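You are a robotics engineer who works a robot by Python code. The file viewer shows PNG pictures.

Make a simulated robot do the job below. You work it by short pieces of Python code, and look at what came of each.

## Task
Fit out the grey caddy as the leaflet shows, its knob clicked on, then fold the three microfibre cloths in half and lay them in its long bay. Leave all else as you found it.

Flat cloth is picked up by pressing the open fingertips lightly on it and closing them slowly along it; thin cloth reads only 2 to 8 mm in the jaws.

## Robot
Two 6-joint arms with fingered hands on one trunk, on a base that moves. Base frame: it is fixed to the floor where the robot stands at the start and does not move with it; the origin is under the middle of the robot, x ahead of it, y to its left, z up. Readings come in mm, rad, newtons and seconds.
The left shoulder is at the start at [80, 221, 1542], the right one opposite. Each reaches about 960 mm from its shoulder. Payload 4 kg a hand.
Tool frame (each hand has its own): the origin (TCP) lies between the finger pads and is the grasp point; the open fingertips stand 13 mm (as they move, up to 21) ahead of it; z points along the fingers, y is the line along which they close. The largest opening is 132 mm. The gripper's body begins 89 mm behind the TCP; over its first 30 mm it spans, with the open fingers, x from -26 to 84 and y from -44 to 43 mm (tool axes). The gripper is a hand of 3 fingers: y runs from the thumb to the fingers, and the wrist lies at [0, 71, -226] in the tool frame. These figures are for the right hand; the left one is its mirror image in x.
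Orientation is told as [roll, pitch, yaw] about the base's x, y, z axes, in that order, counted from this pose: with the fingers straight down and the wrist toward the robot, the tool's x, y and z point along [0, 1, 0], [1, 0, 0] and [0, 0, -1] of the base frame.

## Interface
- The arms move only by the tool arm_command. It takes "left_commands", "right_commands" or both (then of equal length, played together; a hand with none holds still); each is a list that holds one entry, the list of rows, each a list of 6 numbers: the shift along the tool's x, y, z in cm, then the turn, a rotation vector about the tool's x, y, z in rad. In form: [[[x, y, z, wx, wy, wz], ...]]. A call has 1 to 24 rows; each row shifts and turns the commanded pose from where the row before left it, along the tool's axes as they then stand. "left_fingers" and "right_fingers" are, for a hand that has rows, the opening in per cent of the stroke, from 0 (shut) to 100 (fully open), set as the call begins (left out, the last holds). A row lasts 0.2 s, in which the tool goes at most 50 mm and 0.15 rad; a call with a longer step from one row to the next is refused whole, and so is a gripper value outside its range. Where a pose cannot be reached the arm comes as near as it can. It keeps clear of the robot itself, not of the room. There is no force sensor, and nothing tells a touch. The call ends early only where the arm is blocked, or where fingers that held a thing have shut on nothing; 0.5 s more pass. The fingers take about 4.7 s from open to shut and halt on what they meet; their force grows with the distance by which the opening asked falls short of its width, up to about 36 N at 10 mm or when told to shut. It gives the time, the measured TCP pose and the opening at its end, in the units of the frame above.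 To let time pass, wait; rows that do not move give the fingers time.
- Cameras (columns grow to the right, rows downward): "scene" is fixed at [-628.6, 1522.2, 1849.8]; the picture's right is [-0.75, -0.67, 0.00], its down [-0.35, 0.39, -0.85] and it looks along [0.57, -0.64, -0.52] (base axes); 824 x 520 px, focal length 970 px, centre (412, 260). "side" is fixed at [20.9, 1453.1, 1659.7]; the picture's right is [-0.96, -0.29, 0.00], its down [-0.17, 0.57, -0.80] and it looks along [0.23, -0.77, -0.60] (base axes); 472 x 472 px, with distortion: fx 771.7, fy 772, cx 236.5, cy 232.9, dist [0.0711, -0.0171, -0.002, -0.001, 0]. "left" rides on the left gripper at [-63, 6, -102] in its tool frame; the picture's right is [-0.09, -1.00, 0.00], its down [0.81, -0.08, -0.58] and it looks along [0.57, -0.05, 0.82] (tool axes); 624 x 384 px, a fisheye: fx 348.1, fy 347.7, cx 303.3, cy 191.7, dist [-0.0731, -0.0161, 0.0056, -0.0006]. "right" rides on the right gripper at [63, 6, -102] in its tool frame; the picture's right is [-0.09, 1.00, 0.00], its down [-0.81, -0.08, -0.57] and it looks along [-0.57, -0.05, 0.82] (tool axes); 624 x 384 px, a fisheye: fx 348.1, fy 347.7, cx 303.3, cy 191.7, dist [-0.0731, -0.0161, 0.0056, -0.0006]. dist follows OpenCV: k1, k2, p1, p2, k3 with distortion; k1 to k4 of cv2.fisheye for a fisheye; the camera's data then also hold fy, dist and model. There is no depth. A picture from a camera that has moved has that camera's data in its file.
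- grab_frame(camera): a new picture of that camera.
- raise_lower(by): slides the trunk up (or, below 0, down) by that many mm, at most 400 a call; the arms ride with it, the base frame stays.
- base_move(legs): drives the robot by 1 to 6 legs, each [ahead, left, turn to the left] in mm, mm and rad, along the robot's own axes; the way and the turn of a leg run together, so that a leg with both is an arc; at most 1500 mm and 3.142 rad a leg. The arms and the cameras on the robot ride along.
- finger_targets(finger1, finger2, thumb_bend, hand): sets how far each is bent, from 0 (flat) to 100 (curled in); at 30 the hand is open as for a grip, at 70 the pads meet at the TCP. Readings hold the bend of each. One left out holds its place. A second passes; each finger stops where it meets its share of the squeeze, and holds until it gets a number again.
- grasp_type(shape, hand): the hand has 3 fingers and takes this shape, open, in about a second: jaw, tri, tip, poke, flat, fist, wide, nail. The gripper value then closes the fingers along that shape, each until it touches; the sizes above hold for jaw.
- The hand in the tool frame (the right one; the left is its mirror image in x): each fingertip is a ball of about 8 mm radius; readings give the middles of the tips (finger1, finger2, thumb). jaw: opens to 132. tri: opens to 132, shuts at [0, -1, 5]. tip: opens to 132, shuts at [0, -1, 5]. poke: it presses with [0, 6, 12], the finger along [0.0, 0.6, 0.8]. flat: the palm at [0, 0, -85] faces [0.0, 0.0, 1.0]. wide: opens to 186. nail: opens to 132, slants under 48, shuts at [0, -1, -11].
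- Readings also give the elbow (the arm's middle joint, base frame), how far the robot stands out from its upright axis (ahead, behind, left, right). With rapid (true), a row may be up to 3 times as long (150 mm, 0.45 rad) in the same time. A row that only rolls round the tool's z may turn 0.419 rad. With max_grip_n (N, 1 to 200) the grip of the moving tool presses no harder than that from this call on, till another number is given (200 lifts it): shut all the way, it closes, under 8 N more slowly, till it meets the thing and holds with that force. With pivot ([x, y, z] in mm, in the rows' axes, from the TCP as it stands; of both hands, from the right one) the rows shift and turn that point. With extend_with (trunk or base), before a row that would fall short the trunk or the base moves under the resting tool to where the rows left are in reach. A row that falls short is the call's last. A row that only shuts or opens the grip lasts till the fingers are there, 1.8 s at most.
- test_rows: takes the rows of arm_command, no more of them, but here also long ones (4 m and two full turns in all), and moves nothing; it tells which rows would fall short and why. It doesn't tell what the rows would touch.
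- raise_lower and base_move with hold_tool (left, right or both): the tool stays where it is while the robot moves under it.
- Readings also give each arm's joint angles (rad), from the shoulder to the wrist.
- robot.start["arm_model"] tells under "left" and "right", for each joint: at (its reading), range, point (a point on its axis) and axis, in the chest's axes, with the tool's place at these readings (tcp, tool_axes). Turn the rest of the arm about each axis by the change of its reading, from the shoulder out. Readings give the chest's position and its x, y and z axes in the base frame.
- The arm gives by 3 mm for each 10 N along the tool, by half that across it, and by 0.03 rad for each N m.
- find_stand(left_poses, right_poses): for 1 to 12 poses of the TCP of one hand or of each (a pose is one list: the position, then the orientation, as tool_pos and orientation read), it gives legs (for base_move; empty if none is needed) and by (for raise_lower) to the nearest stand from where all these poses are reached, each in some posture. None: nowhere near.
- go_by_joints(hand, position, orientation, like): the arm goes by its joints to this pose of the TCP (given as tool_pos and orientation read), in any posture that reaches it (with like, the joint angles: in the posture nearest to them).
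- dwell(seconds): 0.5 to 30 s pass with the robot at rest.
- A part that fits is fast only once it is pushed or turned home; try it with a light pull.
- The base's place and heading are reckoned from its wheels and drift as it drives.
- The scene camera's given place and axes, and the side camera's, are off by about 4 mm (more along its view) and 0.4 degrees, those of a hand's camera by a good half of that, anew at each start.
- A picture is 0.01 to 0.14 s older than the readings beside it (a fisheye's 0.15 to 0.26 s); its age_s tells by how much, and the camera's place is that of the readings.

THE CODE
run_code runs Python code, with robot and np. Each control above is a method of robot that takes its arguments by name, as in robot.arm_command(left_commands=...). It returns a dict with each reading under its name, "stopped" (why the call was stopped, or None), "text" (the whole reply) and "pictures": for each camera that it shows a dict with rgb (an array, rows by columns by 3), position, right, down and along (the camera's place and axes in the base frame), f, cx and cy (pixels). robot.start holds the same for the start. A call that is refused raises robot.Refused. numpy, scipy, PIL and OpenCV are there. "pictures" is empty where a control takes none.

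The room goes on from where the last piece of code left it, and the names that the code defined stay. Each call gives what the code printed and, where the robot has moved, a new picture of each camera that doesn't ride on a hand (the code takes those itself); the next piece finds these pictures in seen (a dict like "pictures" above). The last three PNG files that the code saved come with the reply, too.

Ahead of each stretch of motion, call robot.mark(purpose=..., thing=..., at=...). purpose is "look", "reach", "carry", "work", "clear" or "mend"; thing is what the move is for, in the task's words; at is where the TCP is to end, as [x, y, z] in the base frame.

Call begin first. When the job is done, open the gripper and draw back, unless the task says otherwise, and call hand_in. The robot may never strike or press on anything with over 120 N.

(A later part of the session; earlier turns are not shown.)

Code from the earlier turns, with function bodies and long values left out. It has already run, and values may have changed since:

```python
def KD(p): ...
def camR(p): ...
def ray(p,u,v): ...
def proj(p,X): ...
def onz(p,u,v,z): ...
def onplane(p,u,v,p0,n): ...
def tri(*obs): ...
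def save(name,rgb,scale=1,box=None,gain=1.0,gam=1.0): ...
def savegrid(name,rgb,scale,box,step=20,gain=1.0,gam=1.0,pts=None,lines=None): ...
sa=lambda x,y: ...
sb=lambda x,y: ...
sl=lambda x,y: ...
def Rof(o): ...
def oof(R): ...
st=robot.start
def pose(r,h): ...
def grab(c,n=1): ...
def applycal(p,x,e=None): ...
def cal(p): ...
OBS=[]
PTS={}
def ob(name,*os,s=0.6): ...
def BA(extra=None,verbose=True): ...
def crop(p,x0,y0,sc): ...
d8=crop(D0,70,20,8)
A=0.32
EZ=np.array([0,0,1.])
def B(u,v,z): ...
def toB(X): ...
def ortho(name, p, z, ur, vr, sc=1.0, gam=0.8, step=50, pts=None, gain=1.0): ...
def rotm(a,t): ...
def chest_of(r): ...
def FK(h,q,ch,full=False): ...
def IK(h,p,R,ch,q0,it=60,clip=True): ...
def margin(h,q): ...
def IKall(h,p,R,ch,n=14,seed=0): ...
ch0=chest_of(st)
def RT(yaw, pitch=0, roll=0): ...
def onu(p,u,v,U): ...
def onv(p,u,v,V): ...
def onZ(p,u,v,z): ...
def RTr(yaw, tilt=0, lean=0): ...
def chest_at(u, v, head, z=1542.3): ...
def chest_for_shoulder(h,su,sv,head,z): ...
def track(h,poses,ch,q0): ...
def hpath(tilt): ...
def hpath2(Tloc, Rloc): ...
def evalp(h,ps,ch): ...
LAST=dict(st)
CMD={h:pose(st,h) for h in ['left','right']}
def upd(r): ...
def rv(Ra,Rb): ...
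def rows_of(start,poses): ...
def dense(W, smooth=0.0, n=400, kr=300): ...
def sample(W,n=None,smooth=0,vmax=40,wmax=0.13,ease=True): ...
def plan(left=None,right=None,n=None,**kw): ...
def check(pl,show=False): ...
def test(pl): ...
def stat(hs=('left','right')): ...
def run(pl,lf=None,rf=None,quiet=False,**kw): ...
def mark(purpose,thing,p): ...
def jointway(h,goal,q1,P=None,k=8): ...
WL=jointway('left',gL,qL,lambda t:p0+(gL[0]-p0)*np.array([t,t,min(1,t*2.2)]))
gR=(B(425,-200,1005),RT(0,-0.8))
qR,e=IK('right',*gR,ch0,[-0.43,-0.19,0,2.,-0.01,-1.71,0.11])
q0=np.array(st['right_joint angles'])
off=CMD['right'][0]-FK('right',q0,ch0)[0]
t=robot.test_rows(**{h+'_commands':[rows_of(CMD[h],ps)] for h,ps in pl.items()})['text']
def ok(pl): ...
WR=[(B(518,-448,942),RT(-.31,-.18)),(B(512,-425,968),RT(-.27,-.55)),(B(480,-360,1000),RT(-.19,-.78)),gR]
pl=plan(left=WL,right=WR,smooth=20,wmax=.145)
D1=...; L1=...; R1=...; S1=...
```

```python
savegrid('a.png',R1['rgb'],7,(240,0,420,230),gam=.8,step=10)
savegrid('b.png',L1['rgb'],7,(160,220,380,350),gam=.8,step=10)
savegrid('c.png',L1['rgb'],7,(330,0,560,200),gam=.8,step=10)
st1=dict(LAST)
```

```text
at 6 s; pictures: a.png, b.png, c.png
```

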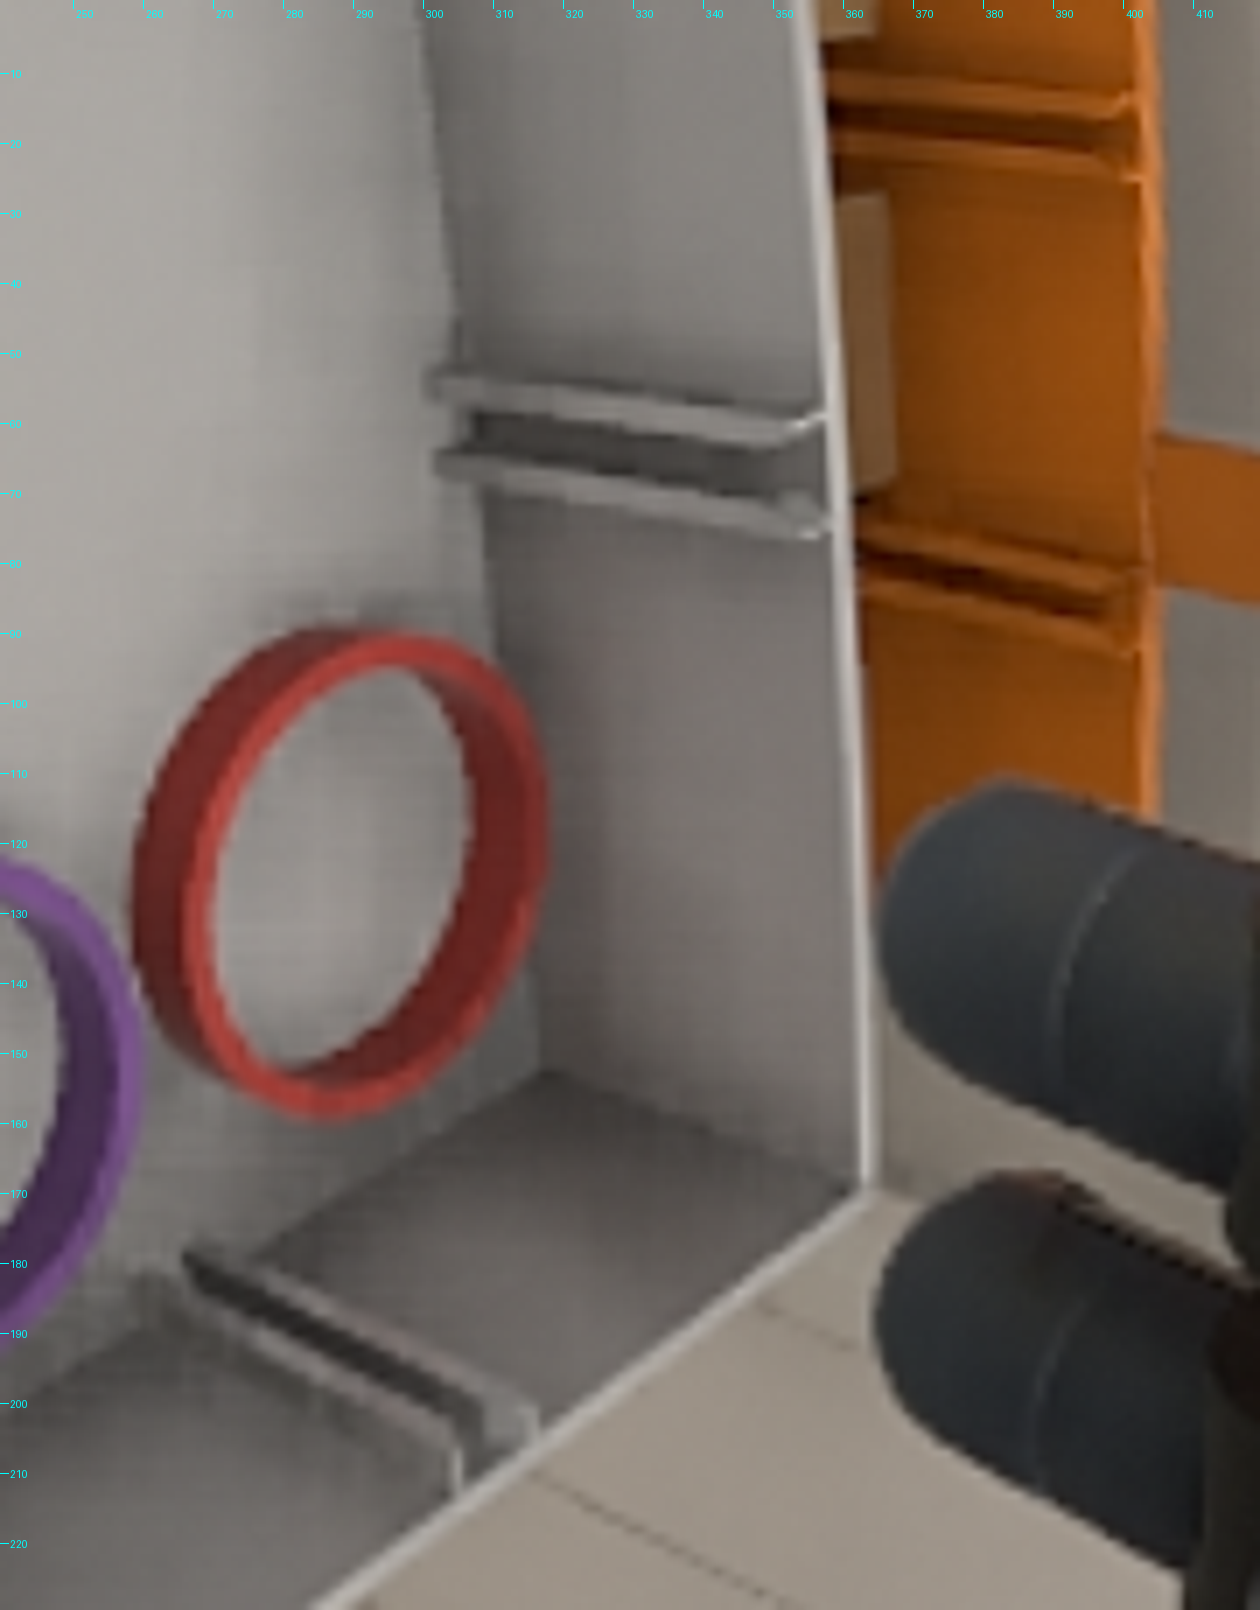

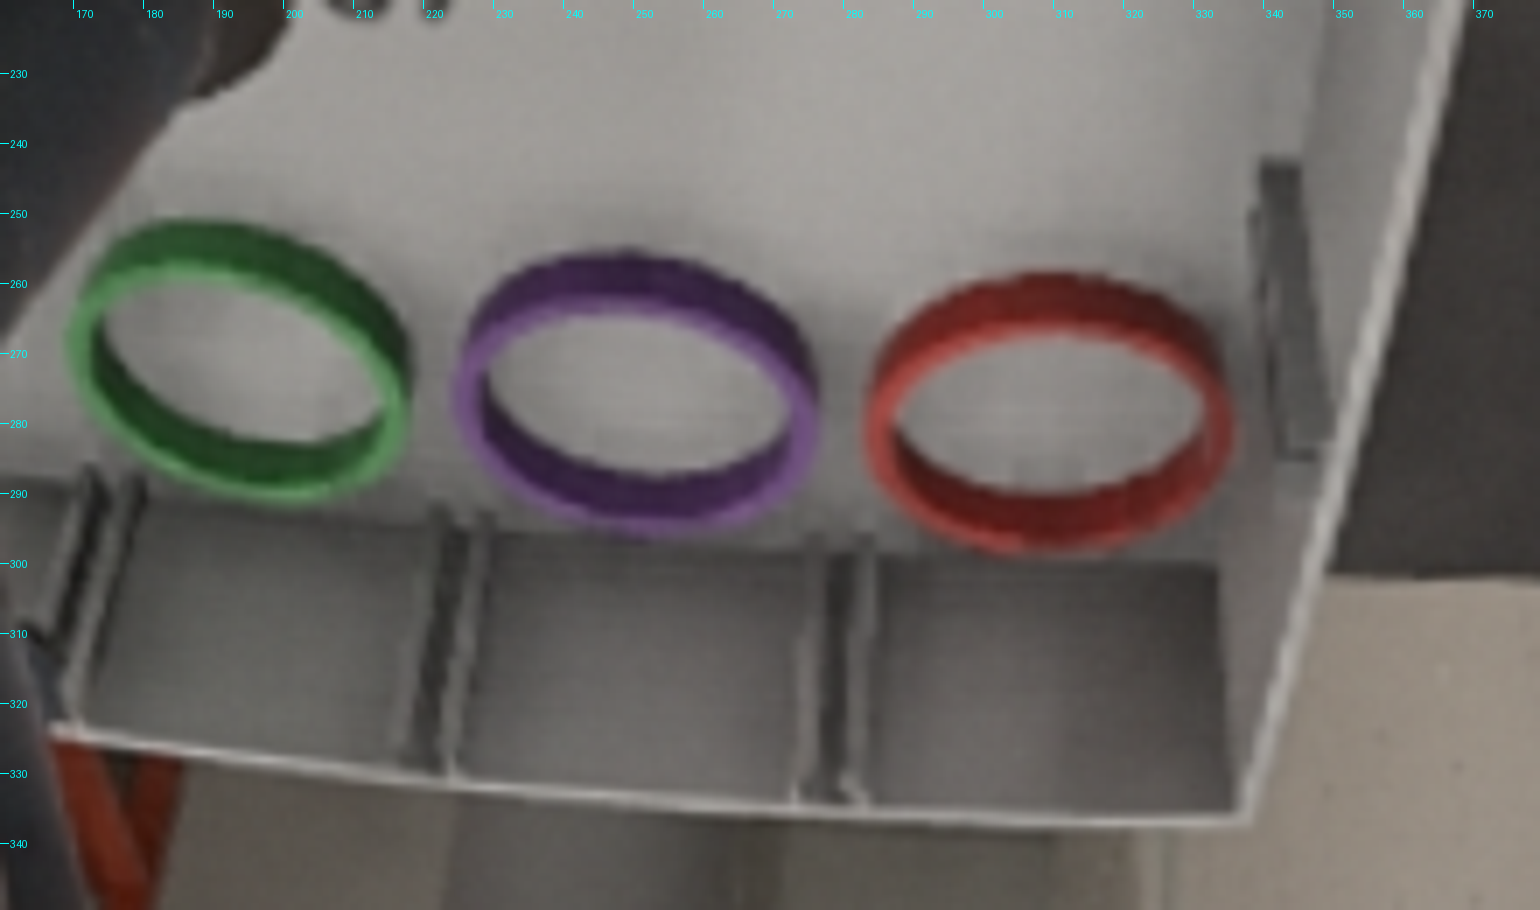

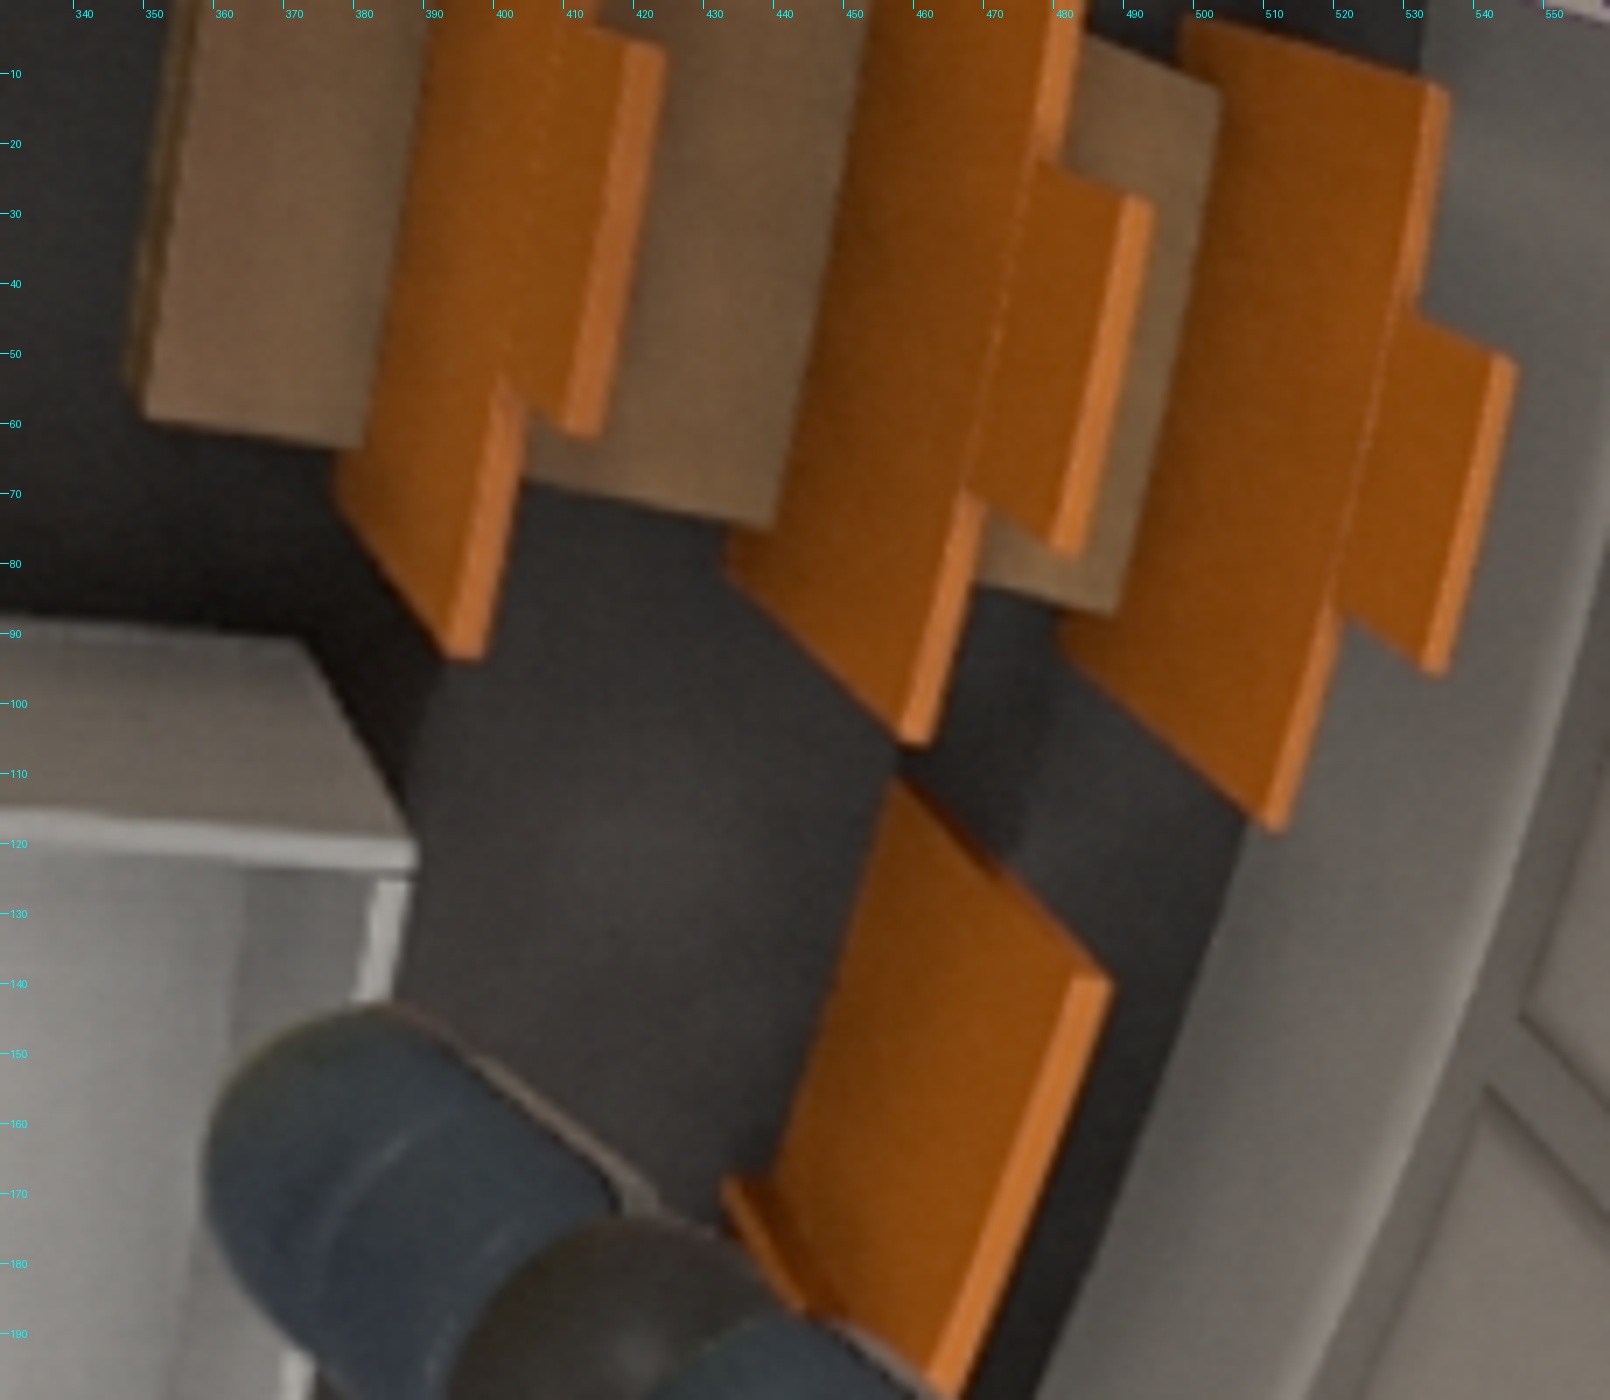

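```python
savegrid('a.png',R1['rgb'],6,(0,190,260,380),gam=.7,step=10)
savegrid('b.png',S1['rgb'],7,(400,120,600,260),gam=.8,step=10)
savegrid('c.png',D1['rgb'],8,(155,40,325,150),gam=.8,step=10)
```

```text
at 6 s; pictures: a.png, b.png, c.png
```

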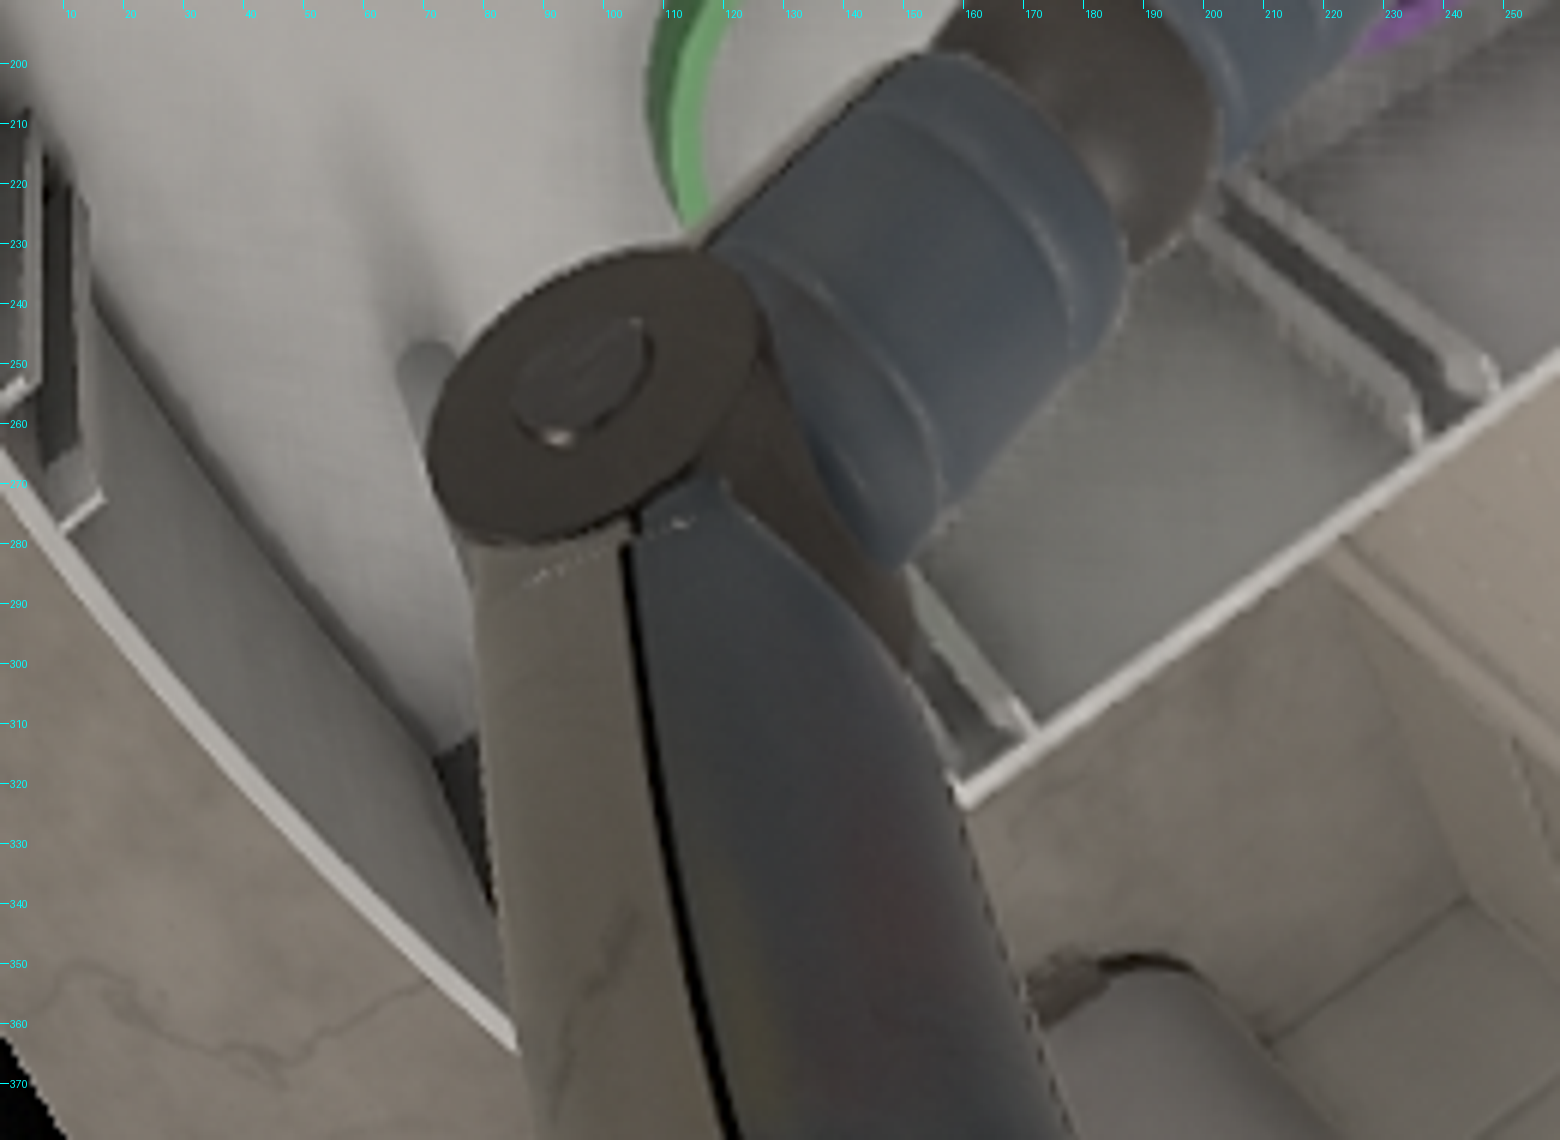

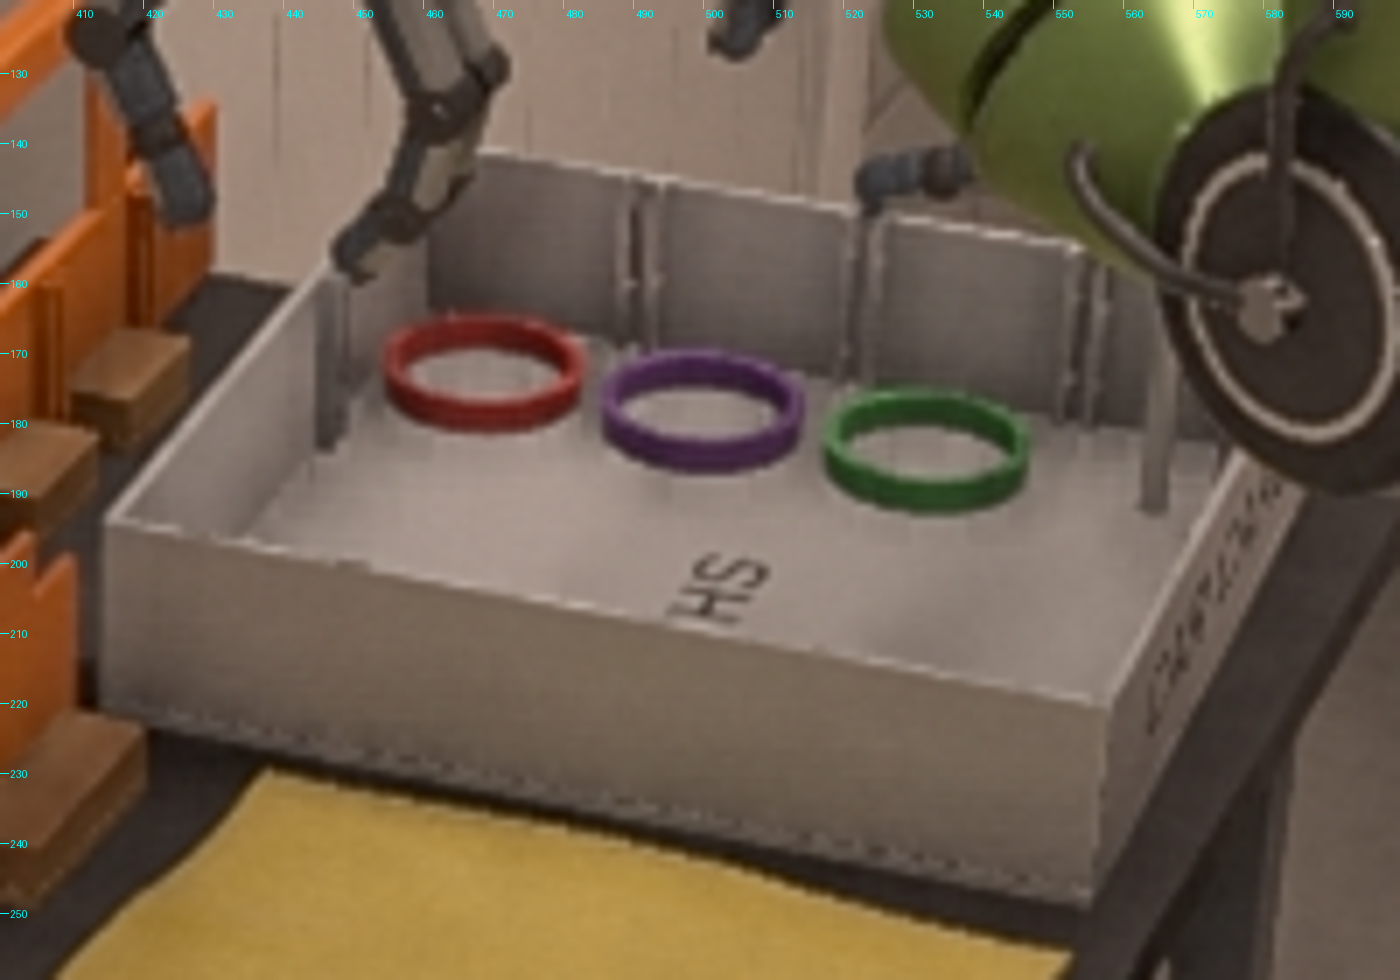

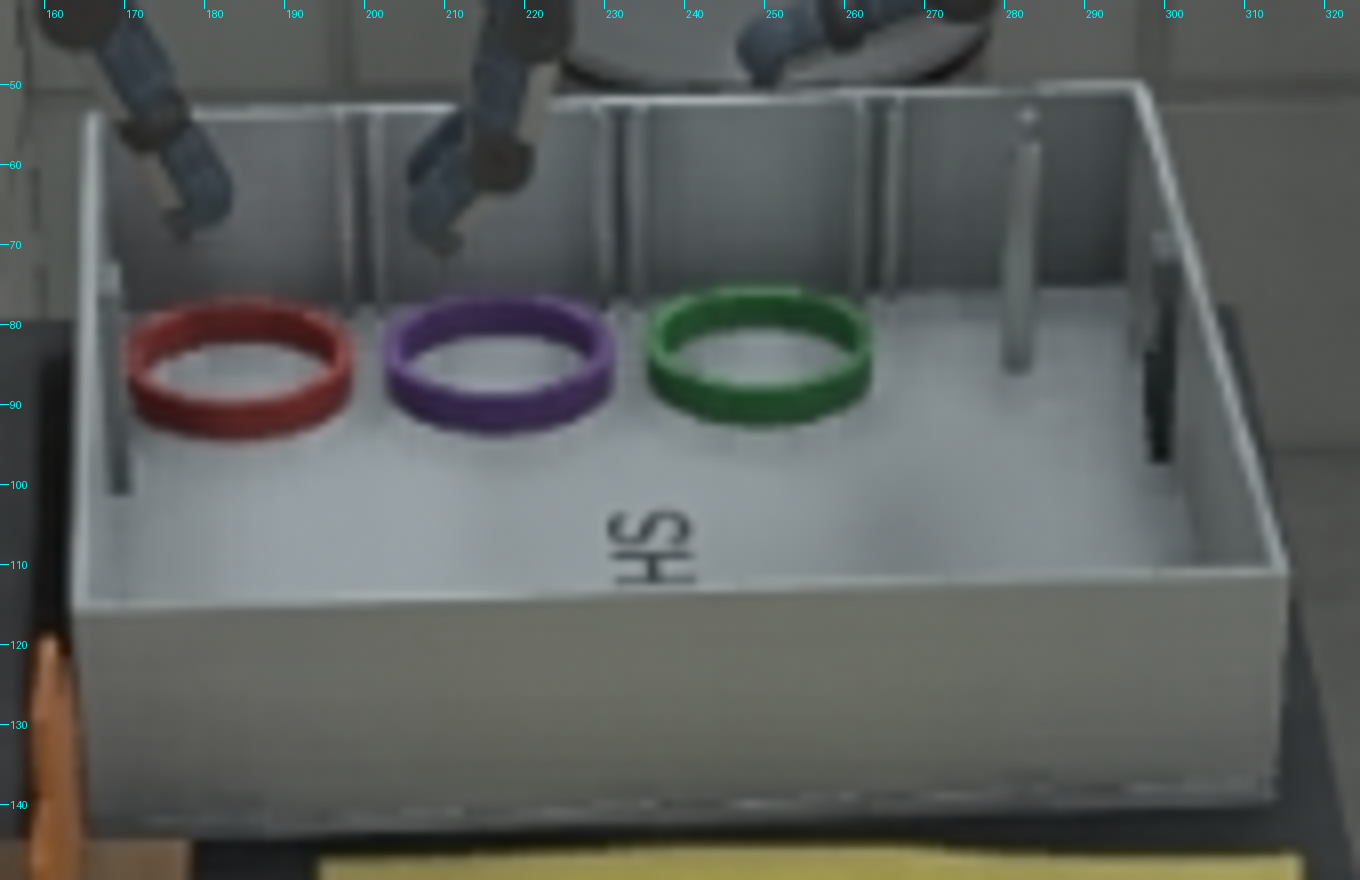

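```python
r7=crop(R1,240,0,7); l7=crop(L1,160,220,7); l7c=crop(L1,330,0,7); r6=crop(R1,0,190,6); s7=crop(S1,400,120,7); d8d=crop(D1,155,40,8)
l25=crop(L1,0,0,2.5); r25=crop(R1,0,0,2.5)
OBS[:]=[o for o in OBS if o[1] not in('cadNL','cadNR','gring')]
ob('cNL',s7(112,518),d8d(80,607),l7c(398,860))
ob('cNR',s7(1103,703),d8d(1281,571),l25(115,305))
ob('cFL',d8d(92,116),r7(868,1197),l7(1244,821))
ob('cFR',d8d(1138,87))
PTS['cFR']=B(290,-327,910.5)
ob('rring',s7(485,361),d8d(240,352),r7(366,876),l7(1050,438),s=.8)
ob('pring',s7(703,398),d8d(499,349),l7(637,416),s=.8)
ob('gring',s7(926,439),d8d(759,341),l7(239,382),s=.8)
ob('s1',s7(642,178),d8d(361,109),r7(495,1478),l7(834,813))   # rim centre at the slots of the far wall
ob('s2',d8d(621,101),r6(1465,426),l7(428,779))
ob('s3',s7(1085,245),d8d(879,94),r6(1000,772))
ob('d1far',l7c(463,660)); ob('d2far',l7c(913,745)); ob('d3far',l7c(1275,830))
ob('d1tabf',l7c(583,436)); ob('d1tabn',l7c(645,47)); ob('d2tabf',l7c(1066,553)); ob('d2tabn',l7c(1139,203))
ob('blkB',l7c(147,414),s=.9); ob('Lnear',l7c(1093,980))
ob('yelFL',l25(772,172),s=1); ob('yelFR',l25(177,168),s=1)
ob('Lfar',s7(210,103),d8(492,280),s=1.0); 
ob('Lfar',l25(988,842),s=1.0)
ob('floorFL',r7(547,1072),l7(1218,563),s=.9)
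def extra(P):
    r=[]
    a,b,c,d=P['cNL'],P['cNR'],P['cFR'],P['cFL']
    r+=list((a-b+c-d)/.1); r+=[(a[2]-b[2])/.1,(a[2]-d[2])/.1,((a-b)@(a-d))/300/.1]
    e=(a-b)/np.linalg.norm(a-b); n=np.cross(EZ,e)
    for s in ['s1','s2','s3']: r+=[(P[s]-d)@n/.1,(P[s][2]-d[2])/.1]
    r+=[(P['s1']-2*P['s2']+P['s3'])@e/.1,(P['s2']-(c+d)/2)@e/.1]
    r+=list((P['rring']-2*P['pring']+P['gring'])/.2)+[(P['rring']-P['gring'])@n/.2,(P['rring']-P['gring'])[2]/.2]
    for k in ['d2far','d3far','d1near','d2near','Lnear','Lfar']: r.append((P[k][2]-P['d1far'][2])/.5)
    return r
BA(extra)
for n in ['cNL','cNR','cFL','cFR','s1','s2','s3','rring','pring','gring','floorFL','Lnear','Lfar','hnear','hfar','d1far','d1near','d2far','d3far','d1tabf','d1tabn','d2tabf','d2tabn','blkAb','spb','knob','blue','white']: print(n,toB(PTS[n]).round(1))
```

```text
cost 20.864644350562443 373
scene [-2.7  1.7 -3.2] [-0.002  0.007 -0.001]
side [ 0.9 -0.4  0.1] [-0.005 -0.003  0.001]
left [ 0.3  2.7 -0. ] [-0.    -0.001 -0.001]
right [ 1.3 -0.7 -0.2] [ 0.003  0.001 -0.   ]
  big ('scene', 's3', array([1.4, 0.4]))
cNL [585.4 -22.2 910.1]
cNR [280.9 -32.4 910.1]
cFL [ 595.2 -317.9  910.1]
cFR [ 290.7 -328.   910.1]
s1 [ 518.6 -320.4  910.1]
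s2 [ 443.  -322.9  910.1]
s3 [ 367.3 -325.4  910.1]
rring [ 553.7 -265.4  859.6]
pring [ 478.6 -267.9  859.6]
gring [ 403.6 -270.4  859.6]
floorFL [ 593.6 -316.1  850. ]
Lnear [678.  -24.1 909.1]
Lfar [ 675.8 -319.9  909. ]
hnear [681.3 -98.1 993.8]
hfar [ 682.5 -252.   989.1]
d1far [588.5   1.3 909.1]
d1near [588.6 101.1 909.1]
d2far [643.3   1.  909. ]
d3far [698.4   1.  908.9]
d1tabf [589.1  31.8 930.3]
d1tabn [588.7  71.  931. ]
d2tabf [643.8  31.6 930.5]
d2tabn [643.7  70.6 930.9]
blkAb [559.8  91.6 842.7]
spb [ 327.9 -273.9  848.2]
knob [584.  134.7 862.3]
blue [596.4 221.7 872.9]
white [590.8 306.2 872.9]
at 6 s; pictures: none, as the robot has not moved
```

```python
def caddy():
    global CO,CR,CA
    a,b,c,d=[PTS[k] for k in['cNL','cNR','cFR','cFL']]
    CO=(a+b+c+d)/4; CO[2]=0; e=(a-b+d-c); e[2]=0; e/=np.linalg.norm(e); CR=np.array([e,np.cross(EZ,e),EZ]).T; CA=np.arctan2(e[1],e[0])-A
caddy()
def C(a,b,z): return CO+CR@np.array([a,b,z],float)
def toC(X): return (np.asarray(X,float)-CO)@CR
def cA(o,a): return toC(onplane(cal(o[0]),o[1],o[2],C(a,0,0),CR[:,0])).round(1)
def cB(o,b): return toC(onplane(cal(o[0]),o[1],o[2],C(0,b,0),CR[:,1])).round(1)
def cZ(o,z): return toC(onz(cal(o[0]),o[1],o[2],z)).round(1)
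print(toB(CO),CA)
for n in ['cNL','cFR','s1','s2','s3','rring','pring','gring','floorFL','spb']: print(n,toC(PTS[n]).round(1))
print('far slot tops',[cZ(r7(*q),910) for q in [(795,429),(824,414),(803,536),(830,526)]])
print('far ribs',[cA(r7(*q),143) for q in [(440,380),(780,432),(440,462),(780,522)]])
print('far ribs edges',[cA(r7(*q),143) for q in [(620,392),(620,420),(620,479),(620,506)]])
print('near slot tops',[cZ(r6(*q),910) for q in [(25,381),(2,401),(102,497),(63,528)]])
print('short slot tops',[cZ(r6(*q),910) for q in [(1415,410),(1417,445),(1486,357),(1498,388)]],[cZ(r7(*q),910) for q in [(456,1450),(458,1490),(532,1408),(535,1442)]])
print('rim width',cZ(r7(818,300),910),cZ(r7(838,300),910), cZ(l7c(200,822),910),cZ(l7c(200,855),910))
print('plate thick',onZ(*l7c(1073,975),909),onZ(*l7c(1113,985),909),onZ(*l7c(925,1380),909),onZ(*l7c(965,1385),909),onZ(*l7c(445,658),909),onZ(*l7c(484,660),909))
print('ribs long',[onu(*r7(*q),668) for q in [(1100,105),(1100,160),(1100,578),(1100,635)]])
print('bar',[onu(*r25(*q),669) for q in [(1147,237),(1190,251),(1153,5),(1197,5)]],[onu(*r25(*q),675) for q in [(1012,208),(1015,155),(1143,239),(1146,186)]])
print('spindle',cZ(r6(428,365),850),cB(d8d(1028,116),-95), cB(d8d(1016,368),-95),cB(s7(1153,508),-95))
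```

```text
[ 438.062 -175.105    0.   ] 0.03322041761605676
cNL [152.4 147.9 910.1]
cFR [-152.4 -147.9  910.1]
s1 [  75.7 -147.9  910.1]
s2 [  -0.  -147.9  910.1]
s3 [ -75.7 -147.9  910.1]
rring [112.6 -94.1 859.6]
pring [ 37.5 -94.1 859.6]
gring [-37.6 -94.1 859.6]
floorFL [ 150.7 -146.1  850. ]
spb [-113.4  -95.1  848.2]
far slot tops [array([145.3, -34. , 910. ]), array([151.3, -33.5, 910. ]), array([145.4, -48. , 910. ]), array([151. , -48.2, 910. ])]
far ribs [array([143. , -32.9, 853.2]), array([143. , -34. , 909.5]), array([143. , -45. , 851.2]), array([143. , -45.8, 908.4])]
far ribs edges [array([143. , -31.6, 884.8]), array([143. , -35.4, 884.3]), array([143. , -43.6, 883.3]), array([143. , -47.4, 882.9])]
near slot tops [array([-144.3,  -34. ,  910. ]), array([-148.1,  -34. ,  910. ]), array([-144.6,  -48.5,  910. ]), array([-151.1,  -48.4,  910. ])]
short slot tops [array([  -5.6, -139.8,  910. ]), array([  -7. , -145.2,  910. ]), array([   6.3, -139.7,  910. ]), array([   6.6, -145.6,  910. ])] [array([  69.5, -139.6,  910. ]), array([  69. , -145.5,  910. ]), array([  82.8, -141.7,  910. ]), array([  82.6, -147. ,  910. ])]
rim width [151.8 -18.7 910. ] [155.9 -19.5 910. ] [130.5 150.2 910. ] [130.9 146.4 910. ]
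plate thick [674.5 -23.7 909. ] [681.  -24.1 909. ] [674.3 -83.9 909. ] [680.9 -84.2 909. ] [586.5   1.  909. ] [590.7   1.5 909. ]
ribs long [array([ 668. , -169.2,  906.1]), array([ 668. , -177.9,  905.7]), array([ 668. , -245. ,  904.3]), array([ 668. , -254.4,  904.3])]
bar [array([ 669. , -241.9,  975.8]), array([ 669. , -242.5,  994.8]), array([ 669. , -146.7,  976.4]), array([ 669. , -143.6,  994.4])] [array([ 675. , -246.1,  910. ]), array([ 675. , -221.6,  911.4]), array([ 675. , -245.2,  972.1]), array([ 675. , -222.6,  972. ])]
spindle [-112.6  -93.1  850. ] [-113.7  -95.   925.7] [-112.9  -95.   848.1] [-113.2  -95.   848. ]
at 6 s; pictures: none, as the robot has not moved
```

```python
print('bottom corner',onZ(*l7c(892,775),842.3))
RG=RT(0,-np.pi/2)
g=(B(635,-173.5,986),RG)
pl=plan(right=[(B(560,-178,992),RT(0,-1.45)),g],smooth=40); check(pl)
if ok(pl):
    mark('reach','long divider with handle',g[0]); run(pl)
    R2=grab('right',8); st2=dict(LAST)
    savegrid('a.png',R2['rgb'],2.5,(0,0,624,384),gam=.75)
```

```text
bottom corner [677.9 -25.1 842.3]
right rows 9 margin 0.38 max dq 0.19 end q [-0.47  0.13  1.2  -0.25 -0.47  0.32] wrist max u 409
right at [ 633.4 -172.5  987.4] err [-1.6  1.   1.4] rot err [ 0.003  0.002 -0.003] open 46.8 q [-0.48  0.11  1.23 -0.26 -0.49  0.33]
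t 8.2 chest [2.7, 0.4, 1542.3] stopped None
at 8 s; pictures: scene, side, a.png
```

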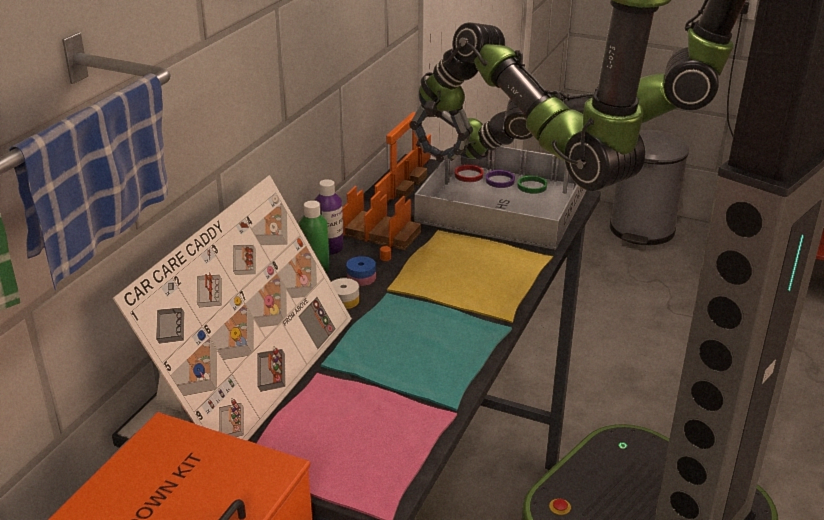

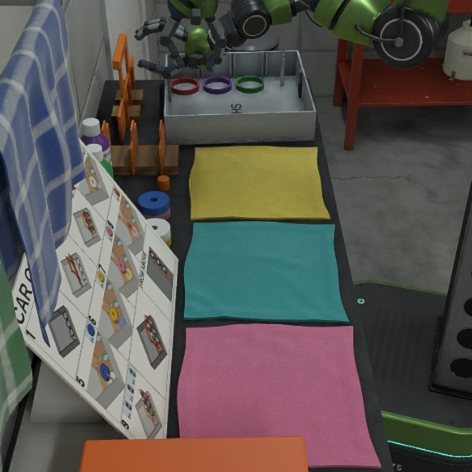

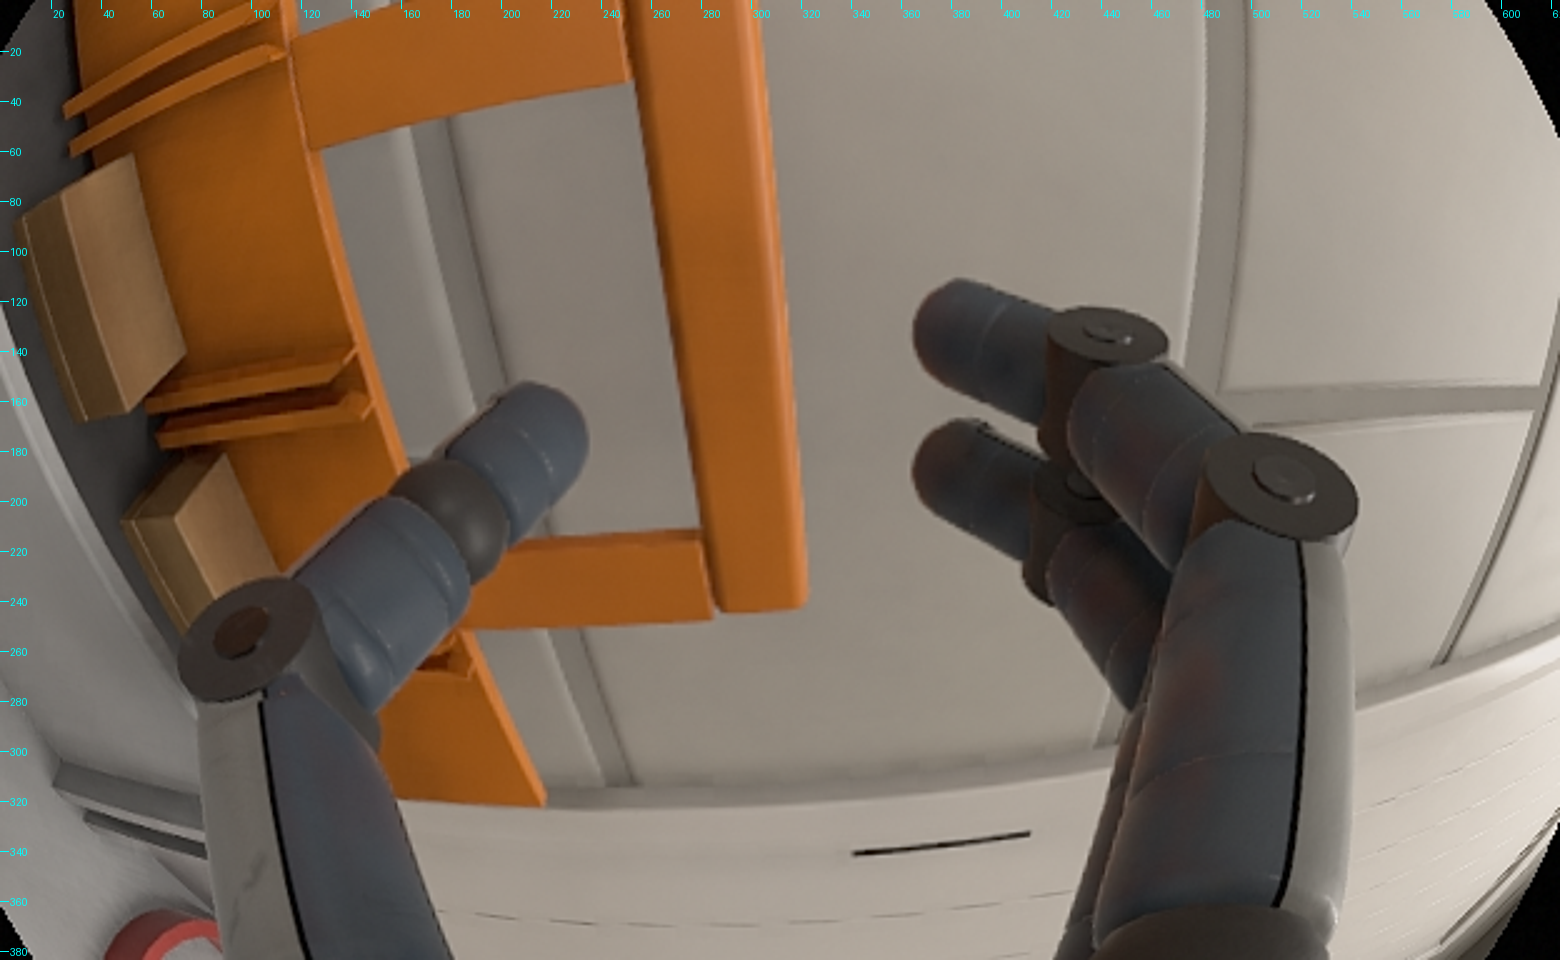

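```python
savegrid('a.png',R2['rgb'],8,(150,190,340,335),gam=.75,step=10)
savegrid('b.png',R1['rgb'],8,(370,0,510,130),gam=.75,step=10)
savegrid('c.png',R2['rgb'],6,(10,0,270,200),gam=.75,step=10)
```

```text
at 8 s; pictures: a.png, b.png, c.png
```

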